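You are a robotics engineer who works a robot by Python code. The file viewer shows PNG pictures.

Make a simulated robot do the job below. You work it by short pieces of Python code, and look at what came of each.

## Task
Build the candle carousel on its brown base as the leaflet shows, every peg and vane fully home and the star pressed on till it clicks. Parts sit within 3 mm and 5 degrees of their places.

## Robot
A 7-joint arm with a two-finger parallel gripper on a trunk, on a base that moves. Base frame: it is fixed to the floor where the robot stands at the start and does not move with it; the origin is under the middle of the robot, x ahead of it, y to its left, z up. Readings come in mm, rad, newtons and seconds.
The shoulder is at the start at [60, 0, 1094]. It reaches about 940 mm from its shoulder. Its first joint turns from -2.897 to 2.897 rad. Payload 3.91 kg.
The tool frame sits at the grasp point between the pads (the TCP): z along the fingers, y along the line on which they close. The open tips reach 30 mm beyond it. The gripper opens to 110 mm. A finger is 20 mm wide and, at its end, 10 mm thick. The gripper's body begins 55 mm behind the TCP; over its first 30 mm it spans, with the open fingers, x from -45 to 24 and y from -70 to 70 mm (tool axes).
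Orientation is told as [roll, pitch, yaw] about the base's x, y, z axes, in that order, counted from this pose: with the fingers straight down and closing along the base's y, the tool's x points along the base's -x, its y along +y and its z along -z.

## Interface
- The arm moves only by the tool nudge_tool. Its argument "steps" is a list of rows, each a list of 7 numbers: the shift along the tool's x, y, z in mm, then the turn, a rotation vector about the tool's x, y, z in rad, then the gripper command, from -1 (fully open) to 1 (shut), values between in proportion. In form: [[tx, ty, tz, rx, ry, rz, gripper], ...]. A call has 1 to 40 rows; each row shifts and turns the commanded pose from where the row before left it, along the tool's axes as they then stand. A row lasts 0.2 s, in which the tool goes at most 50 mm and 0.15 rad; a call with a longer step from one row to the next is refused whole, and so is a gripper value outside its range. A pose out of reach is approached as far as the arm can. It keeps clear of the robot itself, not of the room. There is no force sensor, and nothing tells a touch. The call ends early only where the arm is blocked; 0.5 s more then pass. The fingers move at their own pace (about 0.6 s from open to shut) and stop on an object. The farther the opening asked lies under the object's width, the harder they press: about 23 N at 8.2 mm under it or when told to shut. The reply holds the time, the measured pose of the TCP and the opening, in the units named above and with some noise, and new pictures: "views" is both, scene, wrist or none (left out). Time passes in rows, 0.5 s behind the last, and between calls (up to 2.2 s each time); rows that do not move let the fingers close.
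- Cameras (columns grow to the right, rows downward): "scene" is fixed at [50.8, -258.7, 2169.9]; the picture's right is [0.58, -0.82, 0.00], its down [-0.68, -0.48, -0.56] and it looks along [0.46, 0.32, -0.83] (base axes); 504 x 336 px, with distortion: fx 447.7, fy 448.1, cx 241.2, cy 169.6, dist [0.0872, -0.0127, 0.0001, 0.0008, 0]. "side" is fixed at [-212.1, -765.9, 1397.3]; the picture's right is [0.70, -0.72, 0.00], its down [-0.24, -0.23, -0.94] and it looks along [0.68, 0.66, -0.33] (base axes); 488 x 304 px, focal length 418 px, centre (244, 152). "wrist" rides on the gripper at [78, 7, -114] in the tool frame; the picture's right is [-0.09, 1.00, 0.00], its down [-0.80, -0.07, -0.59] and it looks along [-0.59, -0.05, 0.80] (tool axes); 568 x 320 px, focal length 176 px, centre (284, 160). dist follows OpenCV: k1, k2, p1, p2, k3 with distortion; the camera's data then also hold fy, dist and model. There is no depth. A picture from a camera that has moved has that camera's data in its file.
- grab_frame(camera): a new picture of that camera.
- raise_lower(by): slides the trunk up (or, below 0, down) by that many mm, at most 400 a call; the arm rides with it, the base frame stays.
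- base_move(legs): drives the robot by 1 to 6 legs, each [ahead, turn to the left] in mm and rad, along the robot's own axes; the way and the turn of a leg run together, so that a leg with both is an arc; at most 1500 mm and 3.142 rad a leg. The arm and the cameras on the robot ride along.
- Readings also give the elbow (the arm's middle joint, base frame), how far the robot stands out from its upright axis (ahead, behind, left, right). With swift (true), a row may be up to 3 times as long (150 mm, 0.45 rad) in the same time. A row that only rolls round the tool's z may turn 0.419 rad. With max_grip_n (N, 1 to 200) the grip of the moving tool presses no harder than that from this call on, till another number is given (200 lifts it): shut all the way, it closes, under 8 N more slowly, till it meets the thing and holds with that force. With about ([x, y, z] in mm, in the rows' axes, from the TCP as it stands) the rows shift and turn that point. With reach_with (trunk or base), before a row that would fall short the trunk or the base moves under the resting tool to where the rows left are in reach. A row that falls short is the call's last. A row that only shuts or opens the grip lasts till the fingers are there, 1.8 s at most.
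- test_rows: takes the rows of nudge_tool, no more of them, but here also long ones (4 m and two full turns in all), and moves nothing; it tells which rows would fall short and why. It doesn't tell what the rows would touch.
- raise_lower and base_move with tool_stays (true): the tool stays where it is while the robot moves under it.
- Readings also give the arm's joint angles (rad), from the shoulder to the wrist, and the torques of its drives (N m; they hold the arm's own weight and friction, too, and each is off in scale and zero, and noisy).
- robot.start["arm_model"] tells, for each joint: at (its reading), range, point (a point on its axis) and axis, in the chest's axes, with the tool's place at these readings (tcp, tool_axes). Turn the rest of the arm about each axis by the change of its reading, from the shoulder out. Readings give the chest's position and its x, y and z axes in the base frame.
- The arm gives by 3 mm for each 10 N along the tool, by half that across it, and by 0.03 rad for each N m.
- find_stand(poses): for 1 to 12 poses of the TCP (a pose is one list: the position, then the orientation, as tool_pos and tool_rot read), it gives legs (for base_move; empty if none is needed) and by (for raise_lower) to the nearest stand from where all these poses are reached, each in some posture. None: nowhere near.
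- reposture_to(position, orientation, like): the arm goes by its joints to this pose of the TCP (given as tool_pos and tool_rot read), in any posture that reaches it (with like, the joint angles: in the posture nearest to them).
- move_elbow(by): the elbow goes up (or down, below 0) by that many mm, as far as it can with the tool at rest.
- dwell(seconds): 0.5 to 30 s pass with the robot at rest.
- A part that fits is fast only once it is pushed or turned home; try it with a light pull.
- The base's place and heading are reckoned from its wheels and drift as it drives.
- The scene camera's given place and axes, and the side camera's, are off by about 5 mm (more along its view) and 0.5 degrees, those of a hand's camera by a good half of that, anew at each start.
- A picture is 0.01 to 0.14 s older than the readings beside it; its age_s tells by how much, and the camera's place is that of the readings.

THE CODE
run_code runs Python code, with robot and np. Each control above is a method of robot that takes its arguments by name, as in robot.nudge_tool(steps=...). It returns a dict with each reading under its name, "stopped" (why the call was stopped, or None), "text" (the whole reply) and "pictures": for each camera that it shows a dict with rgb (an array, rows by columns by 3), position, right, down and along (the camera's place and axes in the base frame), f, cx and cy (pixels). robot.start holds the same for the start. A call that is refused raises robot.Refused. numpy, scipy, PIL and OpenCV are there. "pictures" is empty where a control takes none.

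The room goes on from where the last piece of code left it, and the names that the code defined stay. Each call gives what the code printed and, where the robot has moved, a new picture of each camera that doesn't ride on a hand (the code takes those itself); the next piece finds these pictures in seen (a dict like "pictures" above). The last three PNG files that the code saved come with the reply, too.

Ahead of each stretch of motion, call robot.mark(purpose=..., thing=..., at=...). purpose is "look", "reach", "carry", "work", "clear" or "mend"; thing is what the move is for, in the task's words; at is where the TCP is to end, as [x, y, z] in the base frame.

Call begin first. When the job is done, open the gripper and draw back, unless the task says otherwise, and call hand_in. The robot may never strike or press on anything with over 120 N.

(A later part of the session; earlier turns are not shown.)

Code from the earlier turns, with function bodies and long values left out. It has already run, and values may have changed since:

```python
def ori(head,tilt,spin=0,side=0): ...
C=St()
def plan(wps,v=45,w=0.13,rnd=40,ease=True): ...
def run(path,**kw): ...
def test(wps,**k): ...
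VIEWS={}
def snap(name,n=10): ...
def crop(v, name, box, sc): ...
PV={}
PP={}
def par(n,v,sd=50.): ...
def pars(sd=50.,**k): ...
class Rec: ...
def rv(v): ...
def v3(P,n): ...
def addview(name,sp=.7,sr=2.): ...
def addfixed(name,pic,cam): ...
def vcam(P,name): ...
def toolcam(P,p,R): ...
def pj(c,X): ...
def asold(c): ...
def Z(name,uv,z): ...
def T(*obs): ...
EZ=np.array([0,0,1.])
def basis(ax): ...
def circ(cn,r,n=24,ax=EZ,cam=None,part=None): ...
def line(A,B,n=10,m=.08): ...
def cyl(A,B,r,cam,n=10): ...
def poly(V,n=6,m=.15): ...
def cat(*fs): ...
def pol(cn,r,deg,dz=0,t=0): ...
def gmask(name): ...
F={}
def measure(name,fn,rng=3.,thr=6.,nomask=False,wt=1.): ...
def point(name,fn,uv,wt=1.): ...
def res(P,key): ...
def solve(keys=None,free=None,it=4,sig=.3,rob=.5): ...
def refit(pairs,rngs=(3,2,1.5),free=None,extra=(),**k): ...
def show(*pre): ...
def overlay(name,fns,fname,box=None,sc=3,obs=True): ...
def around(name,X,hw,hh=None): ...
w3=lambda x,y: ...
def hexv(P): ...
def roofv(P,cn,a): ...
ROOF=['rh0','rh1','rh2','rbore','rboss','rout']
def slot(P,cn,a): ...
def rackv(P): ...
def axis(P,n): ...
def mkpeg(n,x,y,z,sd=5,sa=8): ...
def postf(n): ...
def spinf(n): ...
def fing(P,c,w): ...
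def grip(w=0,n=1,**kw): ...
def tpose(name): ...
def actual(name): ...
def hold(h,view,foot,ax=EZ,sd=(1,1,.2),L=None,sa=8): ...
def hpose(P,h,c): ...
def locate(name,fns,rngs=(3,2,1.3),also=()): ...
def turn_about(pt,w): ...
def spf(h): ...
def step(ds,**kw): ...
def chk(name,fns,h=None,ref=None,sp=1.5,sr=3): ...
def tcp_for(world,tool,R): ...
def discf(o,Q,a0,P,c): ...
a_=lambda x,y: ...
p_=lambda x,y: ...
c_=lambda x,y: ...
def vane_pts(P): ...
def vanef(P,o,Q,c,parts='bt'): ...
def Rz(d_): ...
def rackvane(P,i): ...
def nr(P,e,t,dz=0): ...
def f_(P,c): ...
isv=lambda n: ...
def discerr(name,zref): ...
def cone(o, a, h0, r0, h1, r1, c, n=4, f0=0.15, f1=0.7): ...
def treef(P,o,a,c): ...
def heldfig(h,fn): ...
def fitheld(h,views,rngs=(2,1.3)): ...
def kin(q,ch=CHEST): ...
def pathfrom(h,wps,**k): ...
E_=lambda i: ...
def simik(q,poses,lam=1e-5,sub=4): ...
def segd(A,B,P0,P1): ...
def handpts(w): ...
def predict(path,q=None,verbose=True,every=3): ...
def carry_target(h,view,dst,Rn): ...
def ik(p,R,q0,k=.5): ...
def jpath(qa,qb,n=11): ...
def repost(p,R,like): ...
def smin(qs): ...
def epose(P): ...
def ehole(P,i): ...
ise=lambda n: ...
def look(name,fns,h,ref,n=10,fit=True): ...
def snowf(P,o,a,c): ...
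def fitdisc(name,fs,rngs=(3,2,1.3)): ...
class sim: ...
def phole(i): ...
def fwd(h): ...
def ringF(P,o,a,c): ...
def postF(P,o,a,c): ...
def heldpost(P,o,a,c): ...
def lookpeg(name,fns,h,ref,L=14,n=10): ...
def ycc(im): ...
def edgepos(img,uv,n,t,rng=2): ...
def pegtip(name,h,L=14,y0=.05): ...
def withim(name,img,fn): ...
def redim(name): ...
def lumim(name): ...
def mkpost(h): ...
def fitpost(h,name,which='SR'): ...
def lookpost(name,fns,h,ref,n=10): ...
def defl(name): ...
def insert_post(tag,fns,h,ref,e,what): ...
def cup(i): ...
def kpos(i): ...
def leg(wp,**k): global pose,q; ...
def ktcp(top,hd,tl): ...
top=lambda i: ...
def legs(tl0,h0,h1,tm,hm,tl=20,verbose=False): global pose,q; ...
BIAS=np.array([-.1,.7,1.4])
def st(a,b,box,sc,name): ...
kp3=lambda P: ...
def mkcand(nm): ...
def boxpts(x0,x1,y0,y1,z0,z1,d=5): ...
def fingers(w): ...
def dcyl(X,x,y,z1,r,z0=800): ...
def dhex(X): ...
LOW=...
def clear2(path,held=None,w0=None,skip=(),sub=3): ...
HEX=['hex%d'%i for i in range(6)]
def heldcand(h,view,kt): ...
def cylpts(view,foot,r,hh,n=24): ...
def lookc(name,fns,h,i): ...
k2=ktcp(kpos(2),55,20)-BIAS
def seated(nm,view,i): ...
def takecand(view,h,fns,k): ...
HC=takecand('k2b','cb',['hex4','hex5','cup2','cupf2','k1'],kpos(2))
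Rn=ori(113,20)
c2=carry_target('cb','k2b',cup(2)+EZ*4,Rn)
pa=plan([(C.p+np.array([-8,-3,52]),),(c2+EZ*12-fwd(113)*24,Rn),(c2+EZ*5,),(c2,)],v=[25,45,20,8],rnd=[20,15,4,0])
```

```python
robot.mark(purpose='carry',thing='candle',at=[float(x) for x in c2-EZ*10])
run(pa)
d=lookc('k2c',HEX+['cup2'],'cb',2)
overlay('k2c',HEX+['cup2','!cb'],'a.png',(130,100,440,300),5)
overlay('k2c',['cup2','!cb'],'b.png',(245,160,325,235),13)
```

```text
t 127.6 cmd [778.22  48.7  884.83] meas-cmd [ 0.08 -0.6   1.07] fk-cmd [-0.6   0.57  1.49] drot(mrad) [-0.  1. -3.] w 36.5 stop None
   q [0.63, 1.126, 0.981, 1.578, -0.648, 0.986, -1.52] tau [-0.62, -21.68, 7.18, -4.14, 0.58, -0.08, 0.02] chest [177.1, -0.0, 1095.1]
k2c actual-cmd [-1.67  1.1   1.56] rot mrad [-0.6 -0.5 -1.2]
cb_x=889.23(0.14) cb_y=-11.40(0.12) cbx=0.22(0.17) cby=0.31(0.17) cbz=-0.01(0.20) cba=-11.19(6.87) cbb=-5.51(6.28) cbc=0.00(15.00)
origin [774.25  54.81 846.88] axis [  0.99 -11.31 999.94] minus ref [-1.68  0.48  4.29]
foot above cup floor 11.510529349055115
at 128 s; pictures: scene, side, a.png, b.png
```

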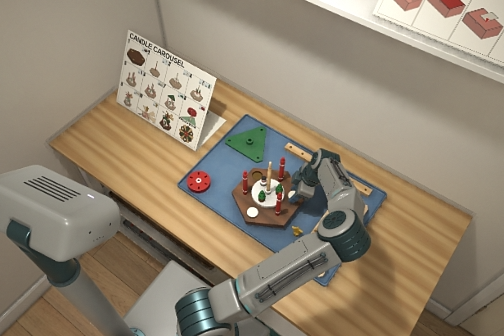

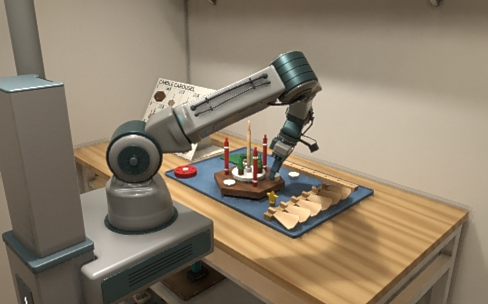

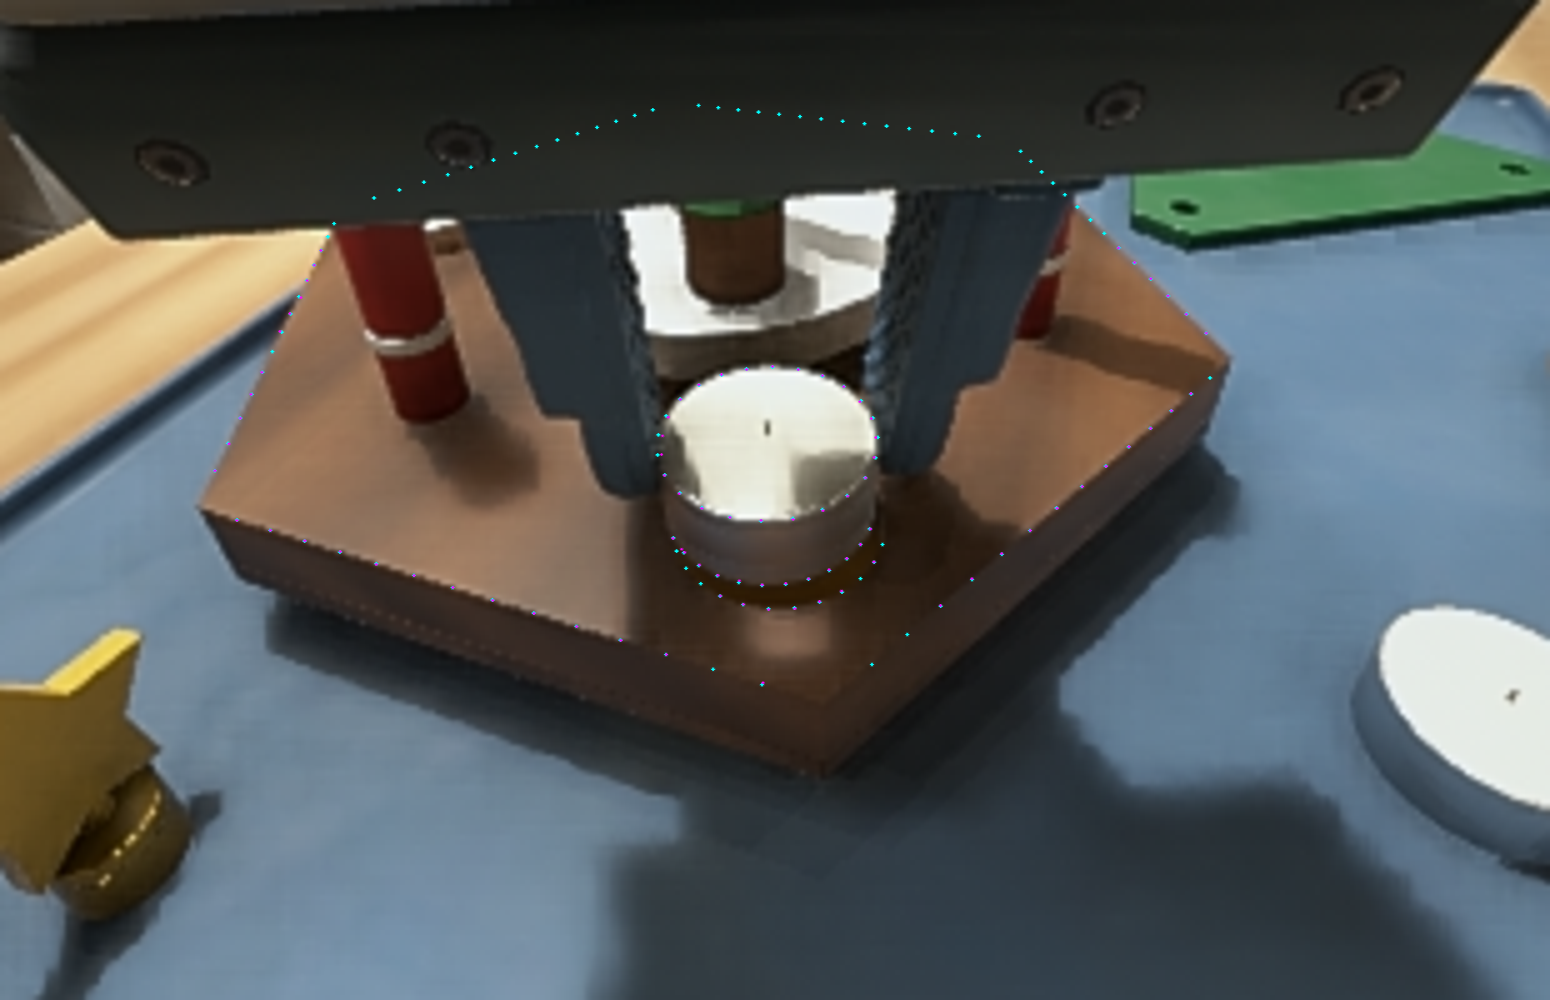

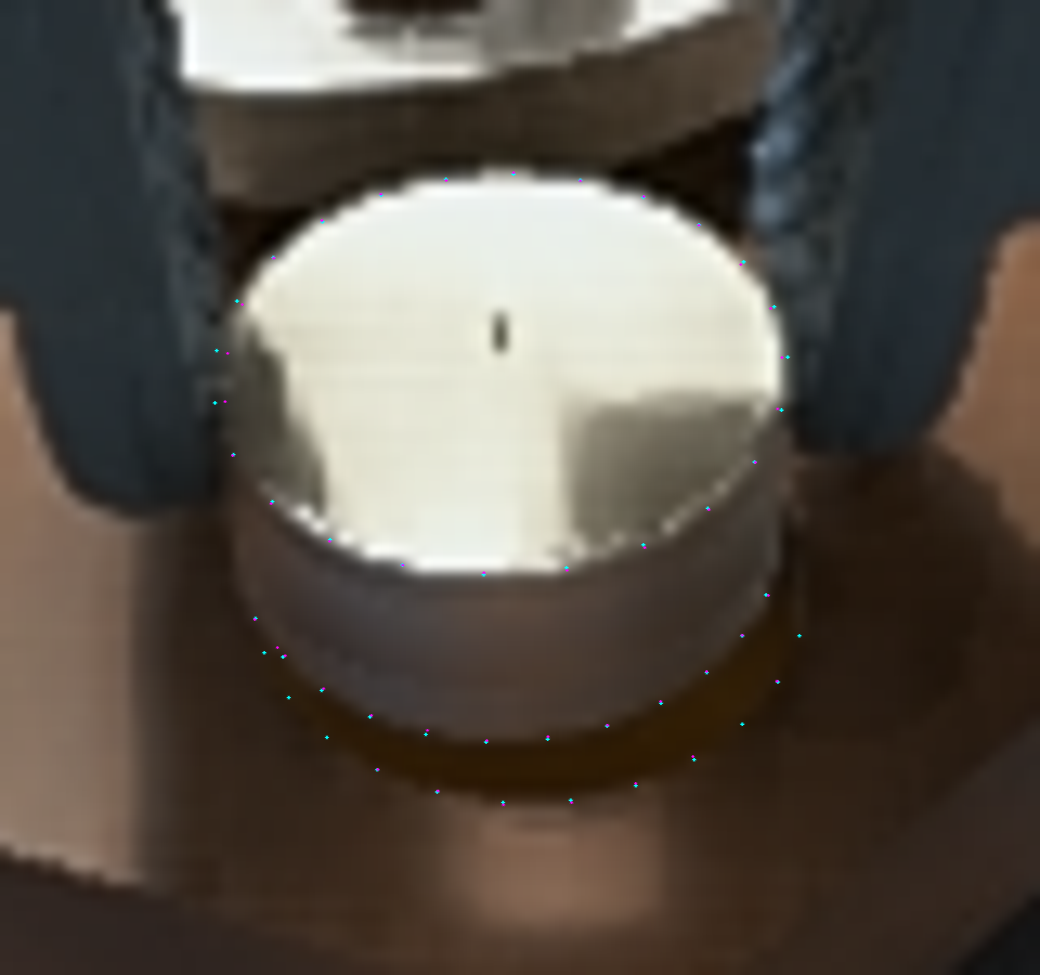

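```python
step([(1.2,-.3,-1.5),(1.6,-.45,-3.0)])
d=lookc('k2d',HEX+['cup2'],'cb',2)
overlay('k2d',['cup2','!cb'],'b.png',(245,160,325,235),13,obs=False)
```

```text
t 128.2 cmd [779.82  48.25 881.83] meas-cmd [-0.32 -1.05  0.87] fk-cmd [-1.38  0.4   1.02] drot(mrad) [-0. -0. -2.] w 36.5 stop None
   q [0.628, 1.133, 0.977, 1.573, -0.649, 0.984, -1.524] tau [0.42, -22.74, 7.12, -3.93, 0.37, -0.2, 0.07] chest [177.1, -0.1, 1095.1]
k2d actual-cmd [-1.71  1.33  1.57] rot mrad [0.5 0.4 0.2]
cb_x=889.23(0.14) cb_y=-11.40(0.12) cbx=0.26(0.19) cby=0.38(0.18) cbz=-0.04(0.20) cba=-9.87(7.13) cbb=-6.98(6.32) cbc=0.00(15.00)
origin [775.74  54.7  843.87] axis [  3.87 -12.03 999.92] minus ref [-0.19  0.37  1.29]
foot above cup floor 8.50480361640258
at 128 s; pictures: scene, side, b.png
```

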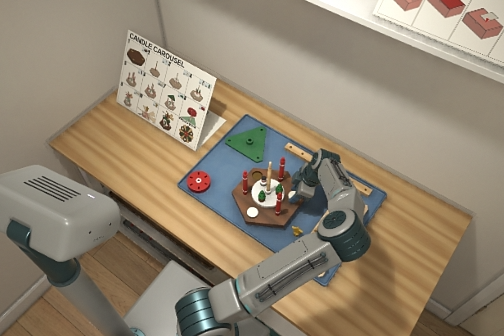

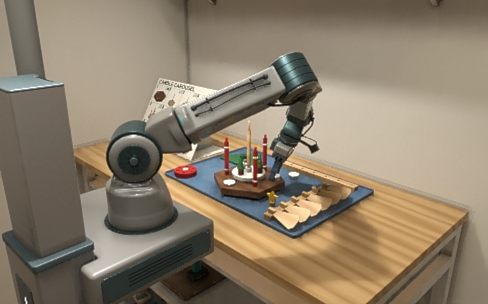

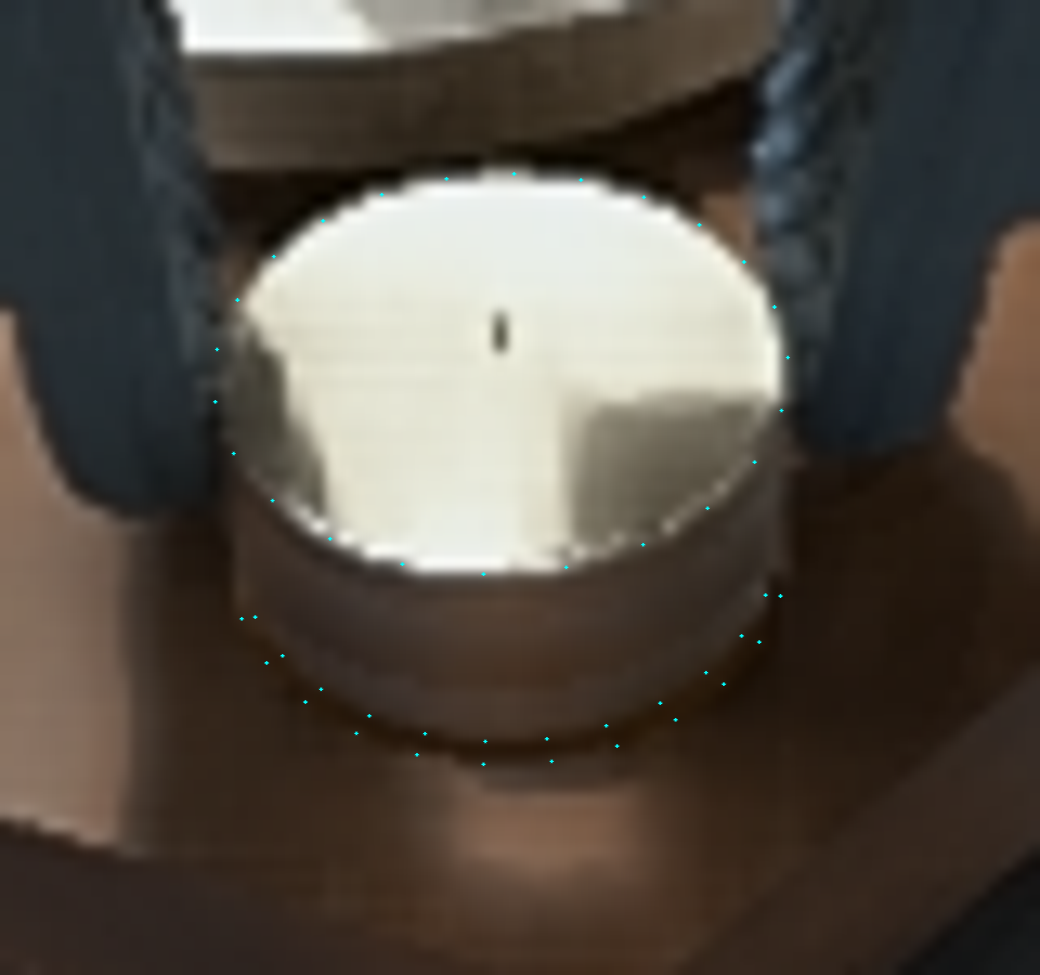

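```python
step([(.15,-.3,-1.5),(.15,-.3,-3.8),(.15,-.3,-6.2),(.15,-.3,-8.2)])
d=lookc('k2e',HEX,'cb',2)
overlay('k2e',['cup2','!cb'],'b.png',(245,160,325,235),13,obs=False)
```

```text
t 129.3 cmd [779.97  47.95 873.63] meas-cmd [-0.37  0.05  0.97] fk-cmd [-0.31  0.46  2.18] drot(mrad) [-0. -0. -0.] w 36.5 stop None
   q [0.623, 1.145, 0.969, 1.567, -0.656, 0.976, -1.527] tau [0.75, -22.42, 6.87, -4.91, 0.09, -0.26, 0.04] chest [177.0, -0.0, 1095.1]
k2e actual-cmd [-1.49  1.3   1.93] rot mrad [ 0.3  0.2 -0.8]
cb_x=889.23(0.14) cb_y=-11.40(0.12) cbx=-0.03(0.21) cby=0.17(0.20) cbz=0.00(0.21) cba=-4.93(7.22) cbb=-4.87(6.50) cbc=0.00(15.00)
origin [776.13  54.01 836.08] axis [  4.56  -6.52 999.97] minus ref [ 0.21 -0.32 -6.51]
foot above cup floor 0.7127218846920975
at 129 s; pictures: scene, side, b.png
```

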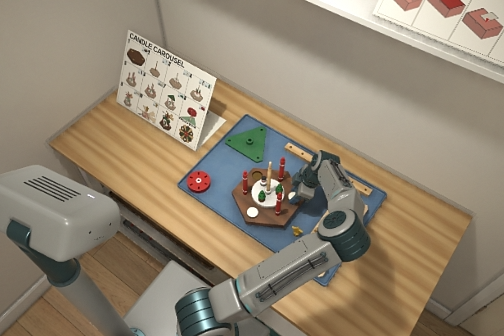

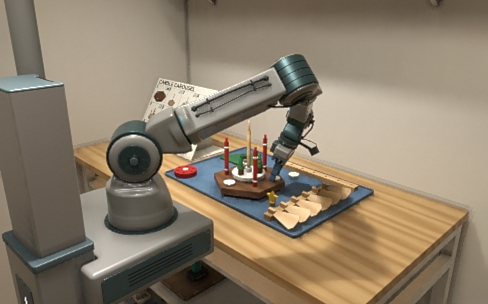

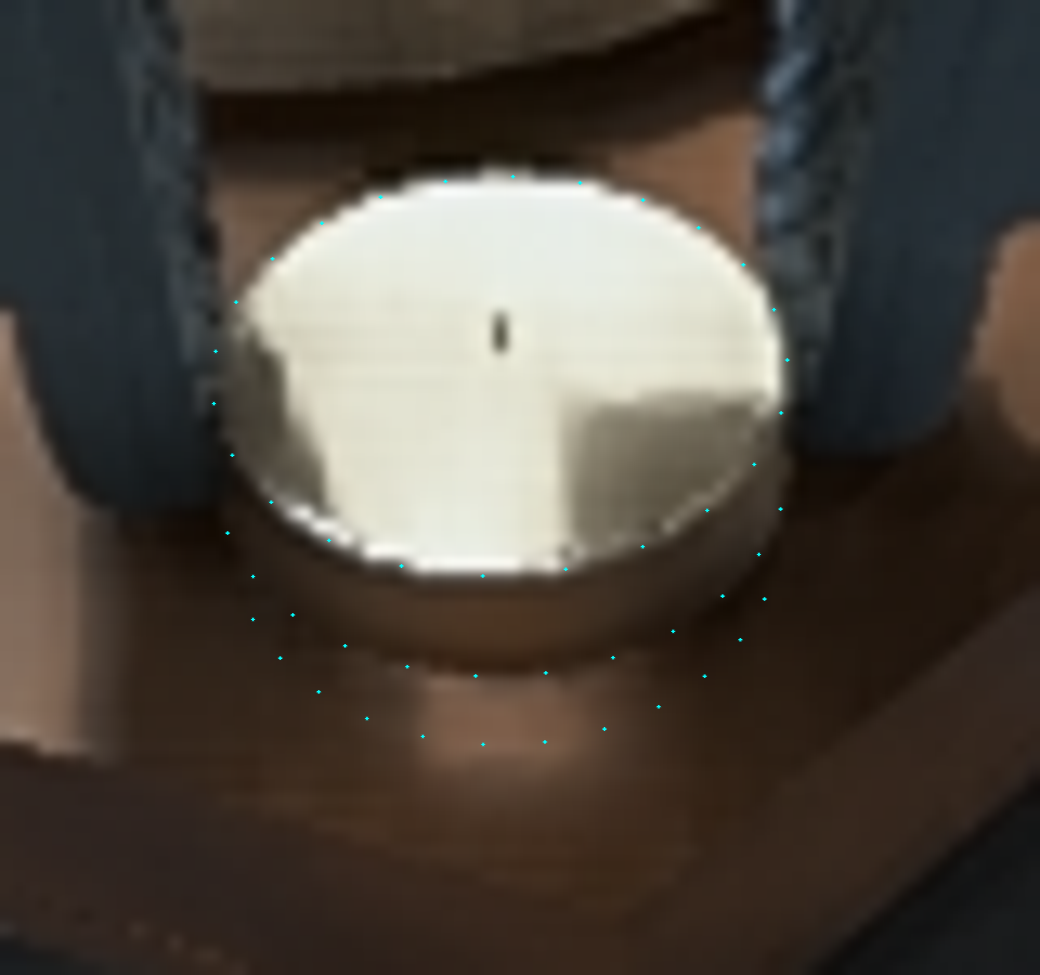

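```python
k1=ktcp(kpos(1),30,20)-BIAS
robot.mark(purpose='clear',thing='candle',at=[float(x) for x in C.p+EZ*35-fwd(113)*25])
grip(54)
snap('k2f');addview('k2f',1.5,3);locate('k2f',HEX);seated('ks2','k2f',2)
del LOW['k2']
LOW['c1']=(*cup(1)[:2],858,19);LOW['c2']=(*cup(2)[:2],852,19)
pa=plan([(C.p+EZ*35-fwd(113)*25,),((880,25,912),ori(52,20)),(k1+EZ*32,ori(30,20)),(k1,)],v=[20,45,40,16],rnd=[15,30,15,0])
predict(pa);clear2(pa,skip=('k1',))
```

```text
t 130.2 cmd [779.97  47.95 873.63] meas-cmd [ 0.13 -0.45  0.57] fk-cmd [-0.38  0.72  1.61] drot(mrad) [ 1.  2. -2.] w 54.5 stop None
   q [0.623, 1.147, 0.969, 1.566, -0.654, 0.977, -1.529] tau [-0.13, -22.86, 7.21, -3.95, 0.45, -0.14, 0.05] chest [177.2, -0.0, 1095.1]
k2f actual-cmd [-0.9   0.88  1.51] rot mrad [2.  1.9 0.4]
candle top minus seated [ 0.23 -0.02  0.33]
rows 17 end q [ 0.23  1.04  0.46  1.42 -0.47  0.46 -0.18] elbow [ 577.  -63. 1257.] 
 margin [2.21 0.92 1.57 1.01 2.21 0.96 1.44] max step [0.08 0.03 0.08 0.03 0.02 0.06 0.15] 
 clear(arm,hand) {'spindle': (75, 71), 'tree1': (139, 83), 'snow': (138, 78), 'tree2': (89, 36), 'P0': (57, 20), 'P2': (86, 24), 'P1': (165, 146)}
clear {'fing/base': np.float64(1.8), 'fing/c2': np.float64(6.8), 'fing/mat': np.float64(6.9), 'body/P0': np.float64(20.3), 'body/P2': np.float64(20.6), 'fing/disc': np.float64(23.2), 'body/tree2': np.float64(29.8)}
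at 130 s; pictures: scene, side
```

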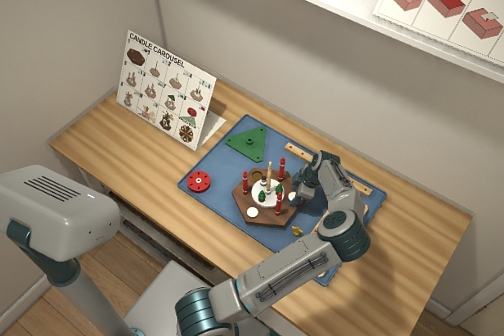

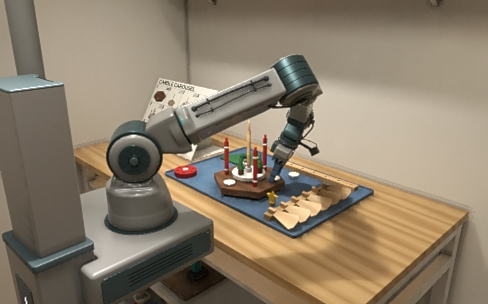

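```python
robot.mark(purpose='reach',thing='candle',at=[float(x) for x in k1])
run(pa)
snap('k1a');addview('k1a',1.5,3)
overlay('k1a',['k1']+HEX+ROOF,'b.png',(0,60,568,320),3,obs=False)
```

```text
t 134.0 cmd [896.91  64.68 845.75] meas-cmd [1.09 0.12 1.35] fk-cmd [-0.51 -0.58  1.1 ] drot(mrad) [ 3.  8. -0.] w 54.5 stop None
   q [0.23, 1.042, 0.457, 1.415, -0.459, 0.473, -0.185] tau [0.16, -25.33, 3.08, -5.91, 0.05, -0.53, 0.0] chest [176.0, -1.8, 1094.4]
at 134 s; pictures: scene, side, b.png
```

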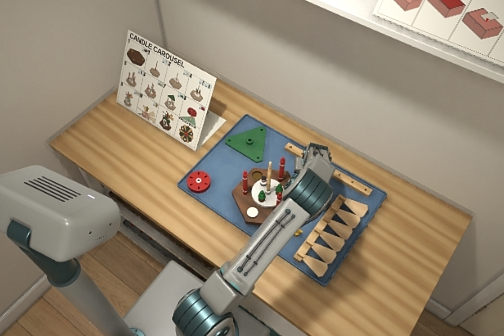

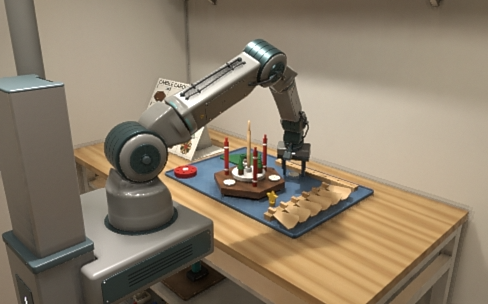

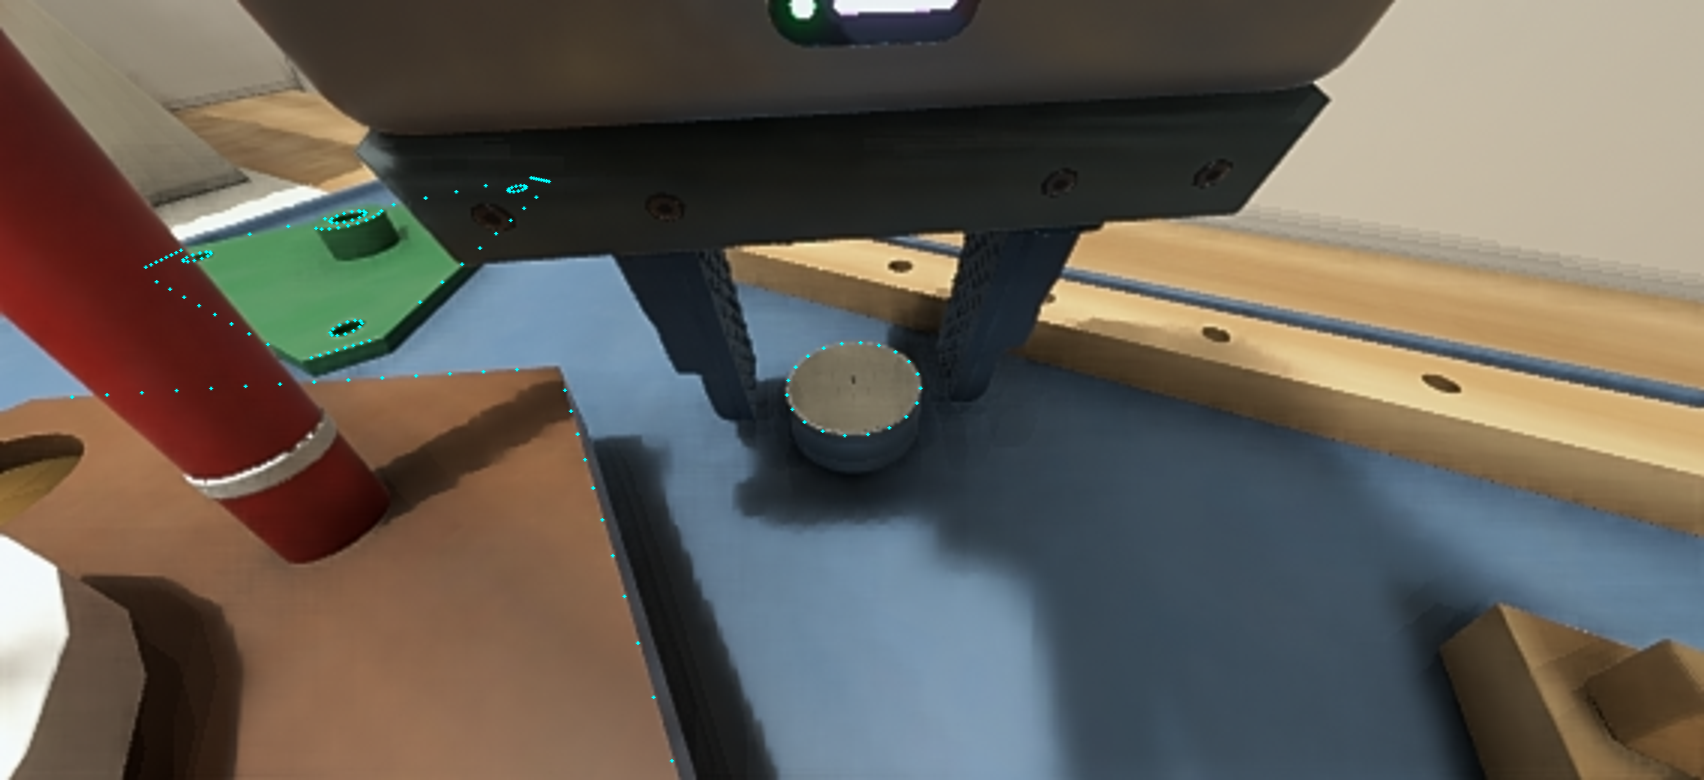

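```python
HC=takecand('k1b','cc',['hex5','rh2','rbore'],kpos(1))
overlay('k1b',['!cc','hex5','rh2','rbore'],'b.png',(40,120,340,260),6)
Rn=ori(-116,20);c0=carry_target('cc','k1b',cup(0)+EZ*4,Rn)
pa=plan([(C.p+np.array([16,5,115]),),((915,190,960),ori(-50,20)),((840,255,930),ori(-110,20)),(c0+EZ*12-fwd(-116)*14,Rn),(c0+EZ*5,),(c0,)],v=[30,45,45,40,20,8],rnd=[30,40,30,12,4,0])
print(c0);qs=predict(pa);clear2(pa,HC,37,skip=('k1',))
print(np.array(qs)[::3].round(2))
```

```text
t 135.0 cmd [896.91  64.68 845.75] meas-cmd [ 0.89 -0.18  1.15] fk-cmd [-1.1  -0.32  0.64] drot(mrad) [ 2.  4. -0.] w 36.4 stop None
   q [0.23, 1.042, 0.457, 1.417, -0.459, 0.471, -0.185] tau [-0.16, -24.51, 3.32, -5.91, 0.17, -0.4, 0.04] chest [175.9, -1.9, 1094.4]
k1b actual-cmd [0.3  1.39 0.2 ] rot mrad [3.8 6.9 0.5]
[900.19  67.81 822.73] candle top in tool [ 4.6  -0.14 23.01]
cc_x=900.19(0.14) cc_y=67.81(0.18) ccx=0.31(0.24) ccy=0.10(0.17) ccz=-0.17(0.22) cca=-7.30(6.51) ccb=8.81(7.52) ccc=0.00(15.00)
[783.03 209.41 884.04]
rows 27 end q [-0.58  1.02 -0.25  1.24 -0.01  1.17  2.45] elbow [ 529.  181. 1262.] 
 margin [2.28 0.91 2.04 0.77 2.41 0.57 0.55] max step [0.08 0.06 0.08 0.19 0.04 0.12 0.16] 
 clear(arm,hand) {'spindle': (78, 32), 'tree1': (147, 74), 'snow': (144, 49), 'tree2': (100, 54), 'P0': (64, 21), 'P2': (95, 77), 'P1': (95, 14)}
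clear {'held/base': np.float64(2.6), 'held/mat': np.float64(4.1), 'fing/base': np.float64(9.8), 'fing/mat': np.float64(11.3), 'held/disc': np.float64(12.9), 'body/P1': np.float64(13.9), 'fing/disc': np.float64(15.7), 'held/snow': np.float64(18.3), 'body/P0': np.float64(20.4), 'fing/snow': np.float64(23.3)}
[[ 0.23  1.02  0.46  1.42 -0.46  0.48 -0.19]
 [ 0.25  0.91  0.53  1.36 -0.41  0.66 -0.21]
 [ 0.06  0.85  0.33  1.36 -0.39  0.64  0.23]
 [-0.17  0.86  0.12  1.29 -0.38  0.7   0.7 ]
 [-0.34  0.93 -0.03  1.15 -0.33  0.87  1.11]
 [-0.44  1.02 -0.13  0.99 -0.27  1.08  1.48]
 [-0.51  1.09 -0.19  0.88 -0.18  1.26  1.85]
 [-0.55  1.15 -0.23  0.81 -0.08  1.41  2.21]
 [-0.59  1.03 -0.25  1.18 -0.01  1.22  2.45]]
at 135 s; pictures: scene, side, b.png
```

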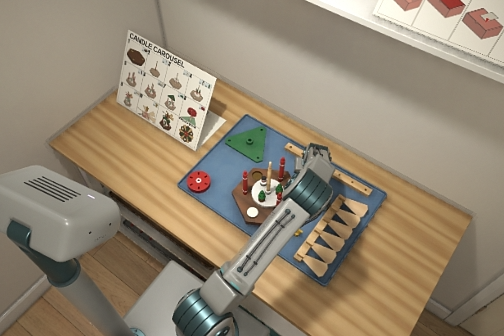

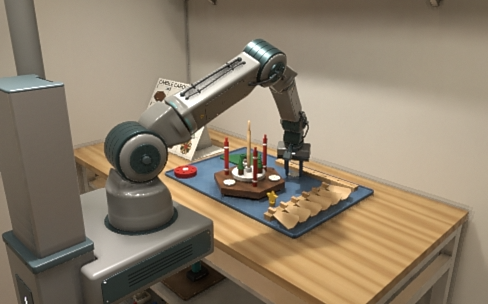

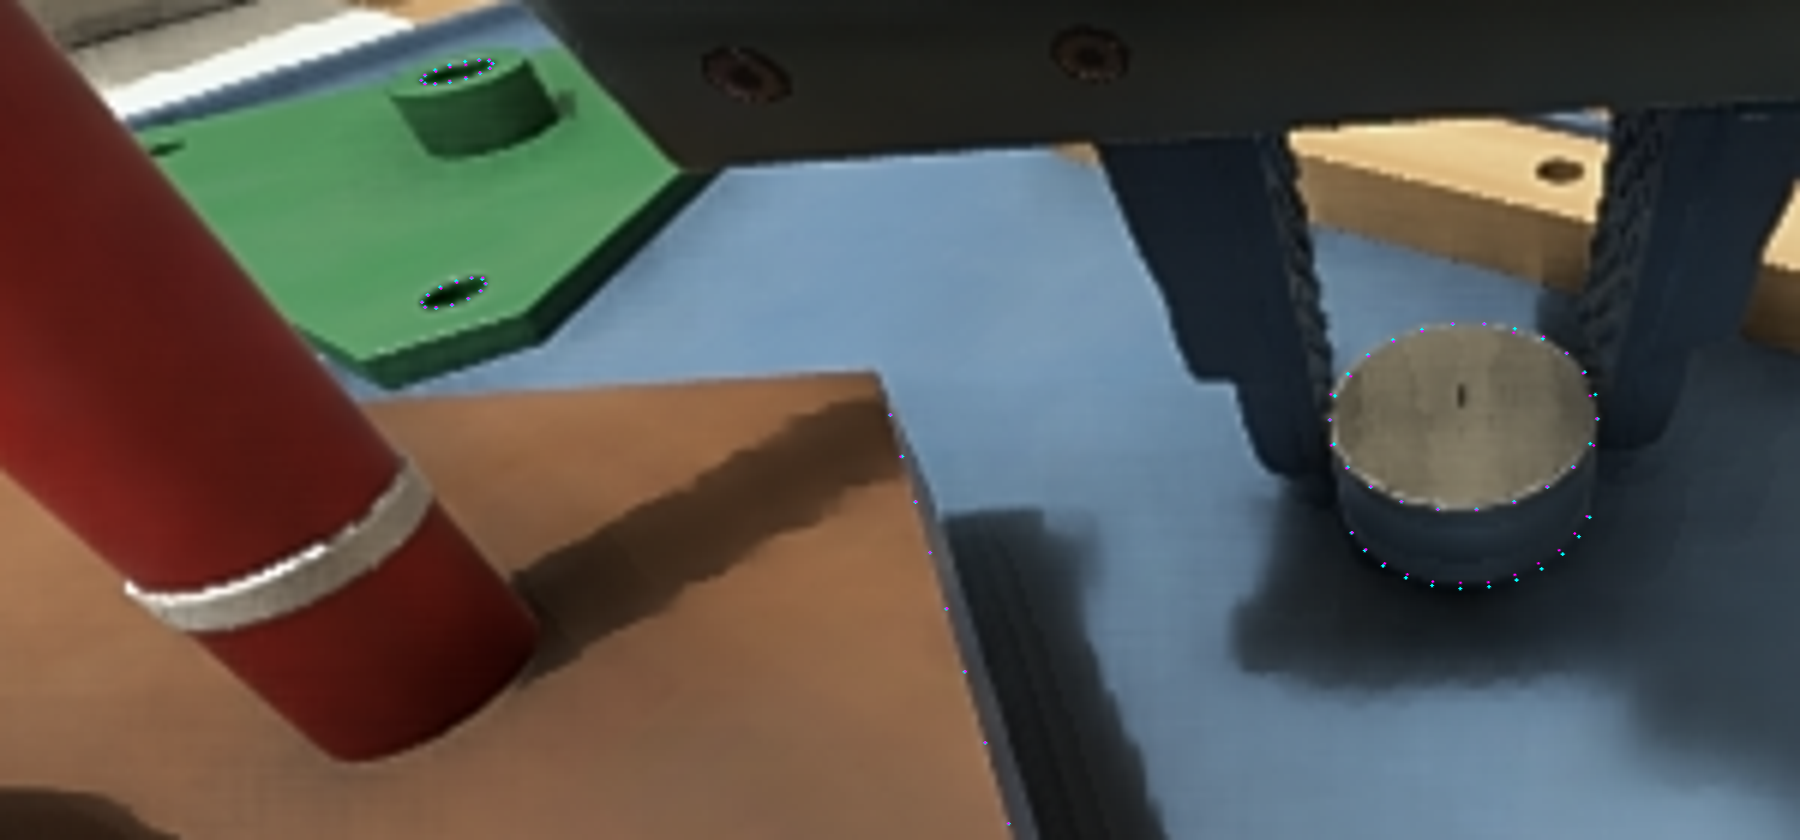

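```python
locate('k1b',['hex5','hex0','rh2','rbore','rout'])
refit([('k1b','cc_')],(2,1.3),free=lambda n:n in('cc_x','cc_y'))
p,R=tpose('k1b');kt=np.array([PV['cc_x'],PV['cc_y'],PV['kz']]);print(kt,'candle top in tool',R.T@(kt-p))
heldcand('cd','k1b',kt);fitheld('cd',['k1b'])
c0=carry_target('cd','k1b',cup(0)+EZ*4.5,Rn)
pa=plan([(C.p+np.array([16,5,115]),),((915,190,960),ori(-50,20)),((840,255,930),ori(-110,20)),(c0+EZ*12-fwd(-116)*14,Rn),(c0+EZ*5,),(c0,)],v=[30,45,45,40,20,8],rnd=[30,40,30,12,4,0])
robot.mark(purpose='carry',thing='candle',at=[float(x) for x in c0-EZ*11])
run(pa)
d=lookc('k1c',HEX+['cup0'],'cd',0)
overlay('k1c',HEX+['cup0','!cd'],'a.png',(130,100,440,300),5)
overlay('k1c',['cup0','!cd'],'b.png',(245,160,325,235),13)
```

```text
k1b actual-cmd [0.48 1.7  0.26] rot mrad [3.3 6.9 0.8]
[900.42  68.15 822.73] candle top in tool [ 4.56 -0.14 23.08]
cdx=0.32(0.24) cdy=0.10(0.16) cdz=-0.16(0.22) cda=-7.59(6.52) cdb=8.80(7.53) cdc=0.00(15.00)
t 140.8 cmd [783.05 209.46 884.59] meas-cmd [-0.35 -0.76  1.21] fk-cmd [-2.07 -1.75  1.25] drot(mrad) [ 2.  2. -1.] w 36.4 stop None
   q [-0.579, 1.018, -0.248, 1.241, -0.01, 1.173, 2.449] tau [-0.18, -25.45, -2.88, -7.0, -0.19, 0.1, 0.02] chest [176.0, -1.7, 1094.7]
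k1c actual-cmd [-1.48  0.54  1.19] rot mrad [-1.5  2.9 -0.1]
cdx=0.49(0.22) cdy=0.36(0.16) cdz=-0.21(0.21) cda=4.86(6.20) cdb=-7.56(7.25) cdc=0.00(15.00)
origin [779.42 206.17 846.84] axis [  2.19   6.18 999.98] minus ref [-1.5  -0.53  4.26]
foot above cup floor 11.476574527680679
at 141 s; pictures: scene, side, a.png, b.png
```

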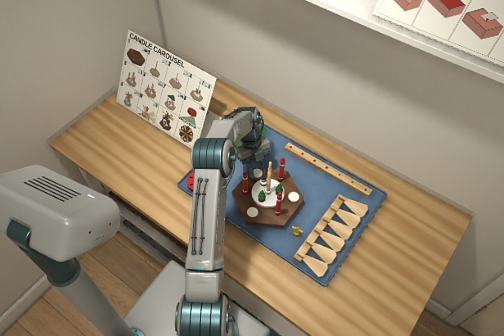

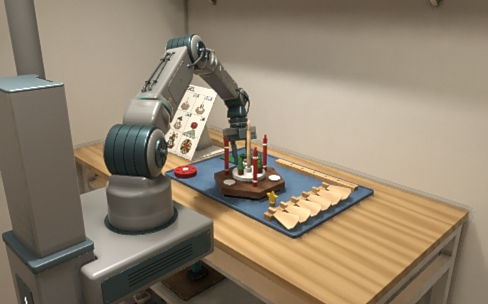

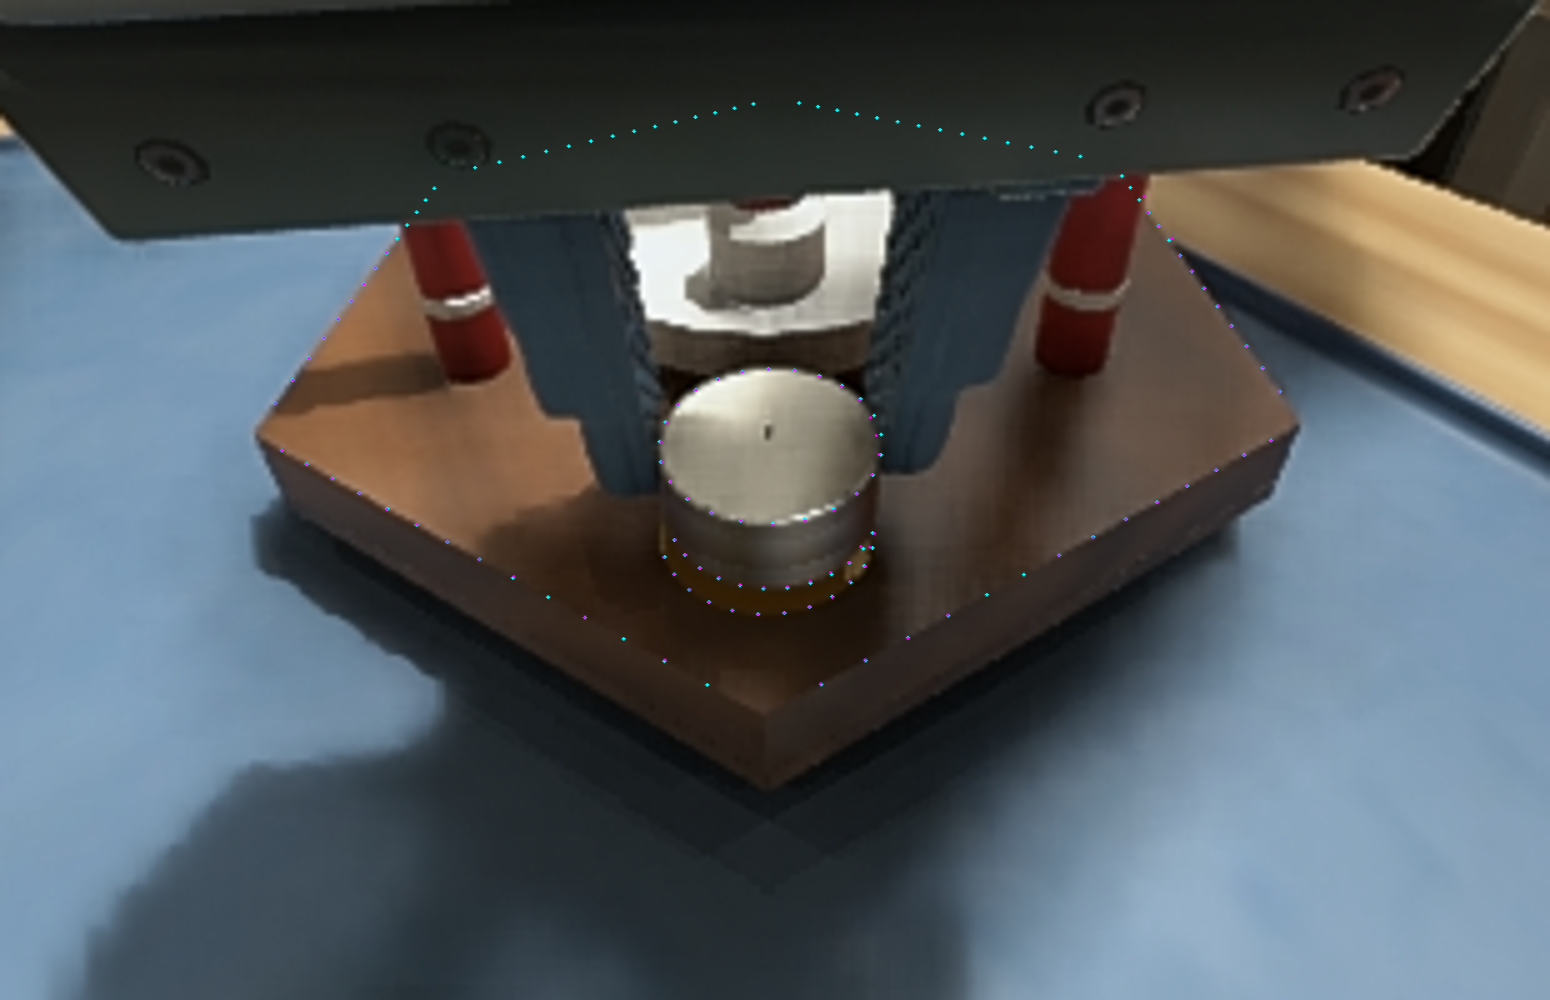

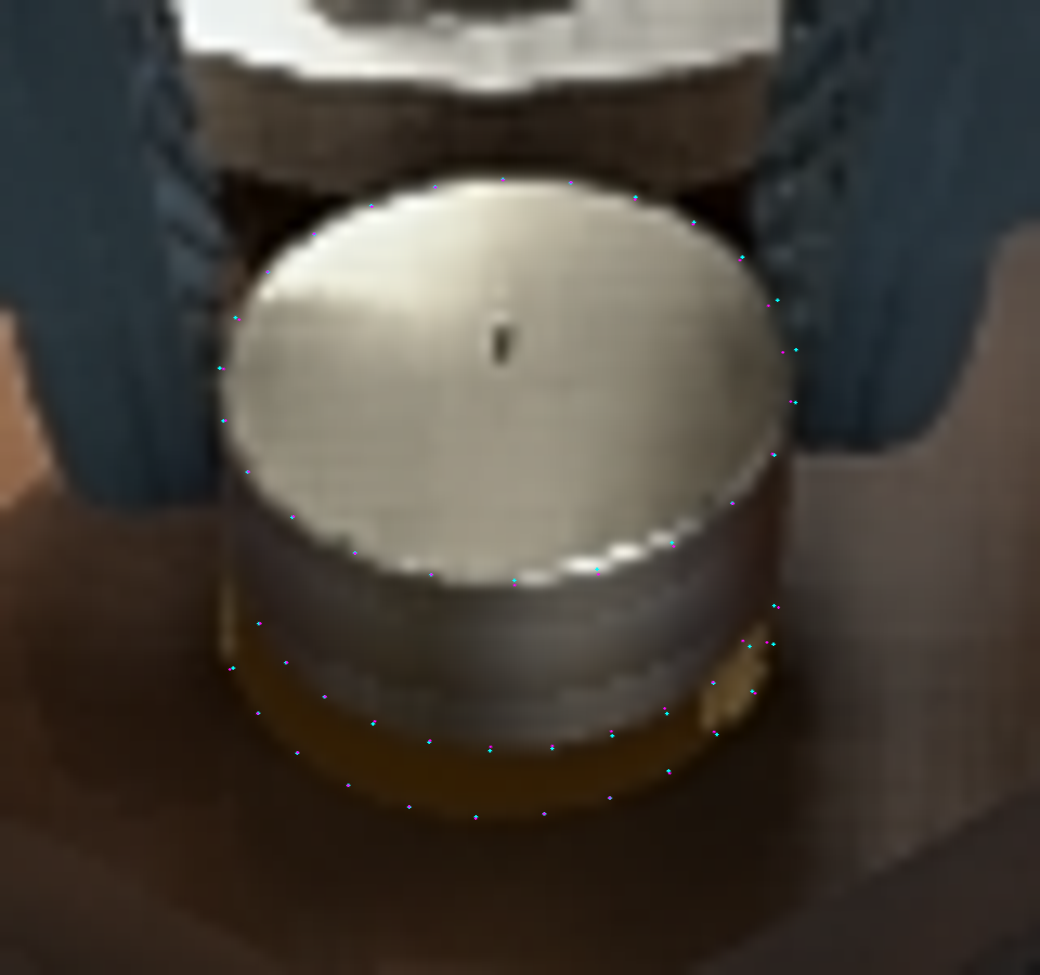

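```python
step([(1.3,.7,-1.3),(1.7,.9,-2.6)])
d=lookc('k1d',HEX+['cup0'],'cd',0)
overlay('k1d',['cup0','!cd'],'b.png',(245,160,325,235),13,obs=False)
for h in 'xyz': PP['cd'+h]=(PP['cd'+h][0],2.) if isinstance(PP['cd'+h],tuple) else PP['cd'+h]
fitheld('cd',['k1c','k1d']);o,a,Q=hpose(PV,'cd',vcam(PV,'k1d'));print(o-cup(0),PP['cdx'])
```

```text
t 141.6 cmd [784.75 210.36 881.99] meas-cmd [-0.55  0.04  0.81] fk-cmd [-1.86 -1.78  1.03] drot(mrad) [ 2.  2. -1.] w 36.4 stop None
   q [-0.578, 1.028, -0.248, 1.229, -0.009, 1.175, 2.449] tau [-0.31, -26.08, -2.86, -6.45, -0.16, 0.1, 0.08] chest [176.0, -1.7, 1094.7]
k1d actual-cmd [-1.3   0.61  0.89] rot mrad [-2.1  3.3 -0.1]
cdx=-0.10(0.23) cdy=0.04(0.16) cdz=0.10(0.22) cda=8.06(6.44) cdb=-6.59(7.43) cdc=-0.00(15.00)
origin [781.62 207.72 844.24] axis [  0.47   4.23 999.99] minus ref [0.7  1.02 1.66]
foot above cup floor 8.87424514758835
cdx=1.58(0.31) cdy=1.11(0.19) cdz=-1.40(0.30) cda=-5.80(5.31) cdb=-19.39(5.90) cdc=-0.00(15.00)
[-0.12 -0.82  0.17] (0.0, 2.0)
at 142 s; pictures: scene, side, b.png
```

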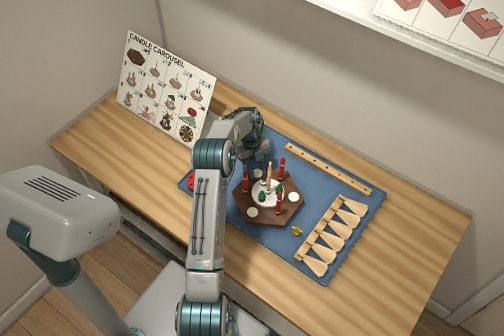

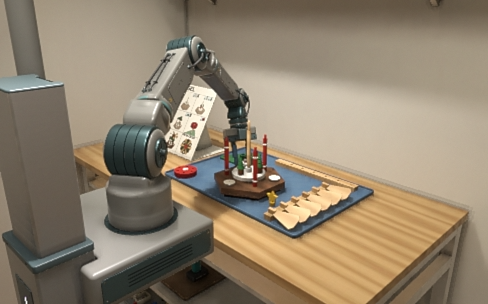

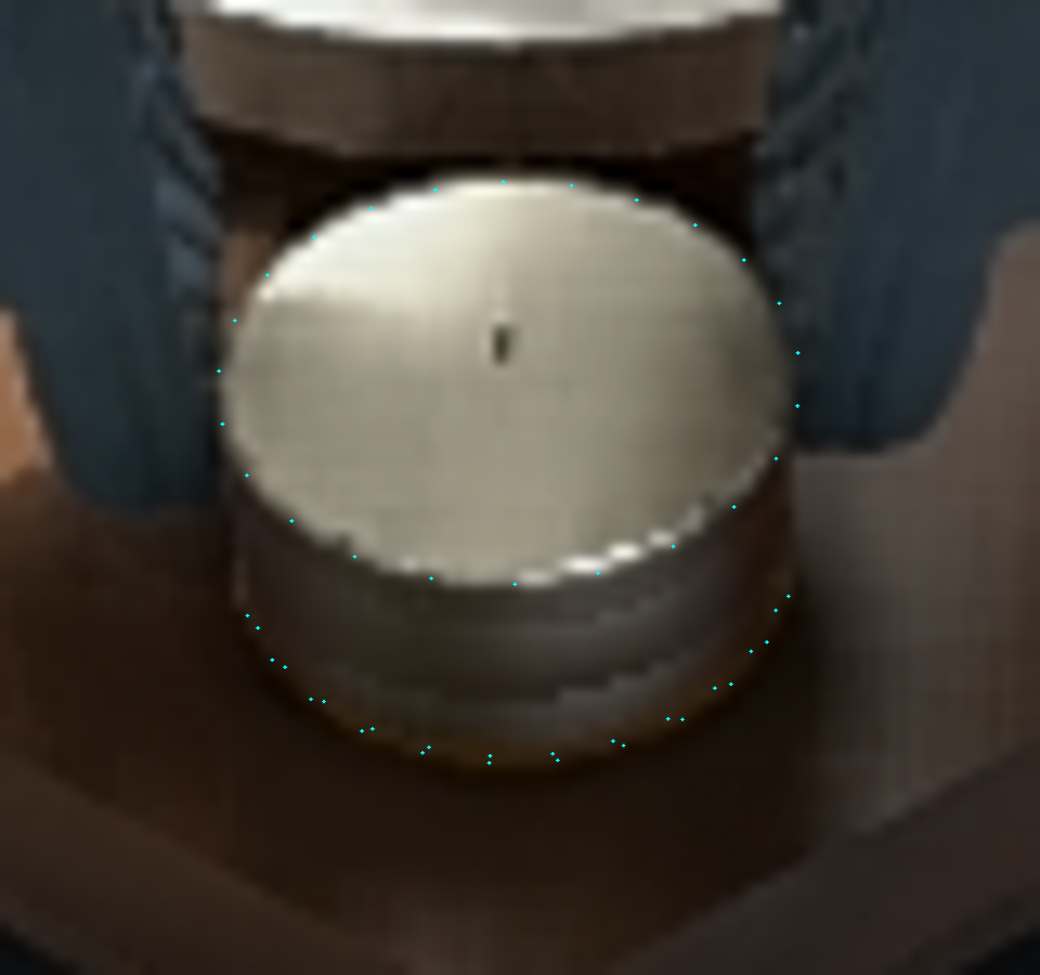

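```python
step([(-.1,0,-1.8),(-.1,0,-3.6)])
snap('k1e');addview('k1e',1.5,3);locate('k1e',HEX)
o,a,Q=hpose(PV,'cd',vcam(PV,'k1e'));print(o-cup(0))
overlay('k1e',['cup0','!cd'],'b.png',(245,160,325,235),13,obs=False)
```

```text
t 142.3 cmd [784.65 210.36 878.39] meas-cmd [-1.15  0.64  2.41] fk-cmd [-1.63 -0.73  2.95] drot(mrad) [ 2.  2. -1.] w 36.4 stop None
   q [-0.578, 1.031, -0.246, 1.227, -0.009, 1.171, 2.449] tau [-0.33, -24.07, -2.27, -6.52, 0.06, -0.28, 0.04] chest [175.7, -1.9, 1094.7]
k1e actual-cmd [-1.31  0.78  2.45] rot mrad [-0.2  1.6  0.4]
[-0.17 -0.57 -1.88]
at 142 s; pictures: scene, side, b.png
```

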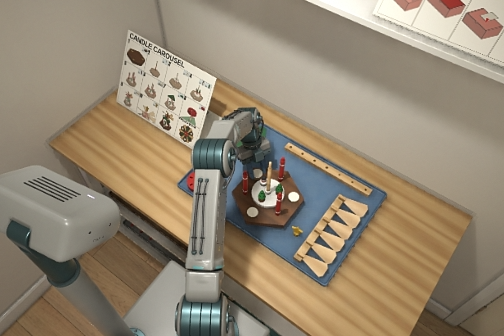

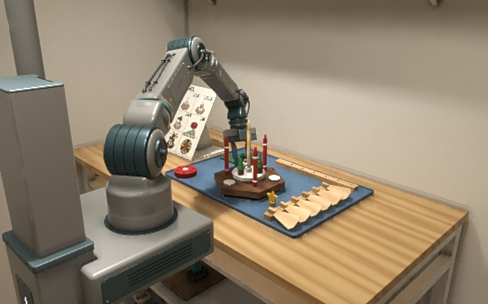

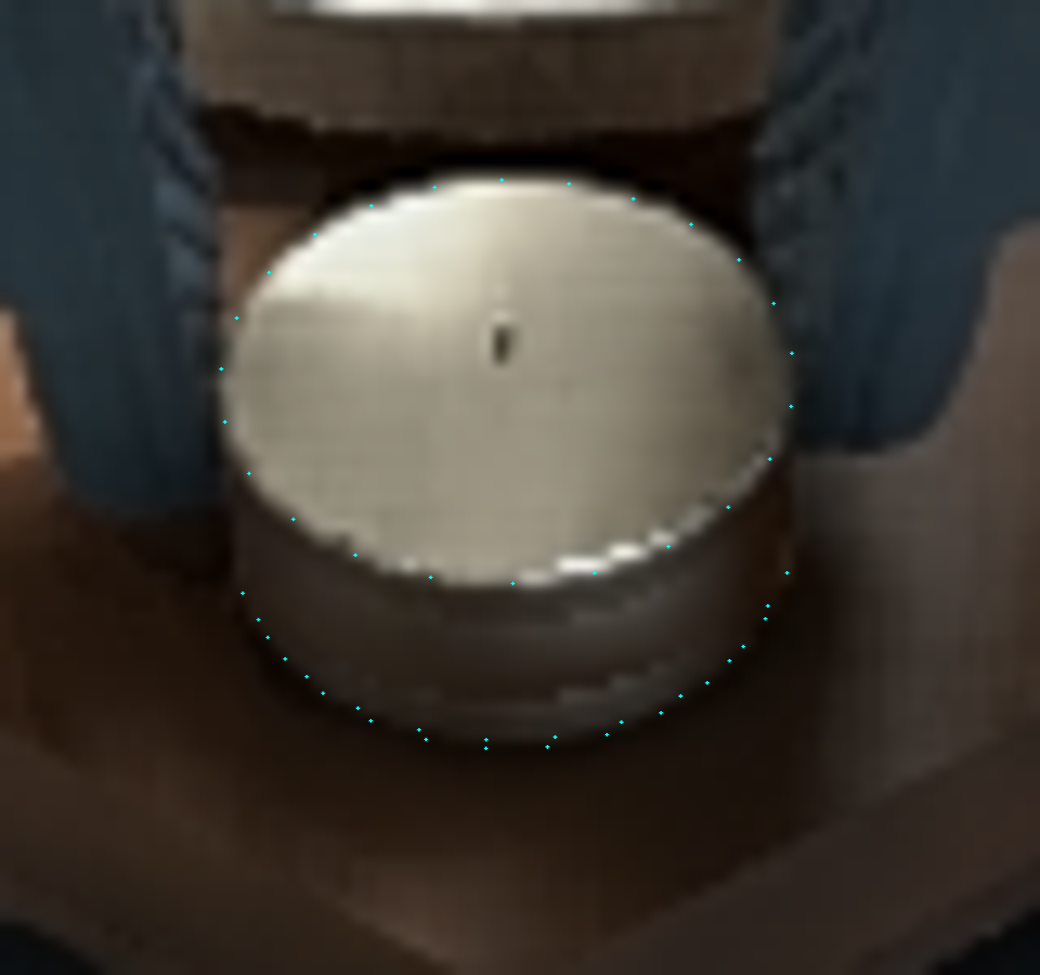

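```python
step([(-.55,-1.0,1.5),(-.6,-1.05,.3),(-.6,-1.05,-1.4)])
snap('k1f');addview('k1f',1.5,3);locate('k1f',HEX)
for h in 'xyz': PV['cd'+h]=0.
PV['cda']=5;PV['cdb']=-5
o,a,Q=hpose(PV,'cd',vcam(PV,'k1f'));print(o-cup(0))
overlay('k1f',['cup0','!cd'],'b.png',(245,160,325,235),13,obs=False)
```

```text
t 143.3 cmd [784.05 209.31 876.99] meas-cmd [-0.45 -0.51  0.71] fk-cmd [ 0.9  -0.14  1.5 ] drot(mrad) [ 2.  2. -1.] w 36.4 stop None
   q [-0.562, 1.031, -0.22, 1.23, -0.033, 1.164, 2.463] tau [0.38, -26.05, -2.82, -6.66, -0.19, 0.07, 0.01] chest [177.4, -0.9, 1094.6]
k1f actual-cmd [-0.66  0.62  1.1 ] rot mrad [1.  2.2 0.3]
[ 0.56  0.06 -3.24]
at 143 s; pictures: scene, side, b.png
```

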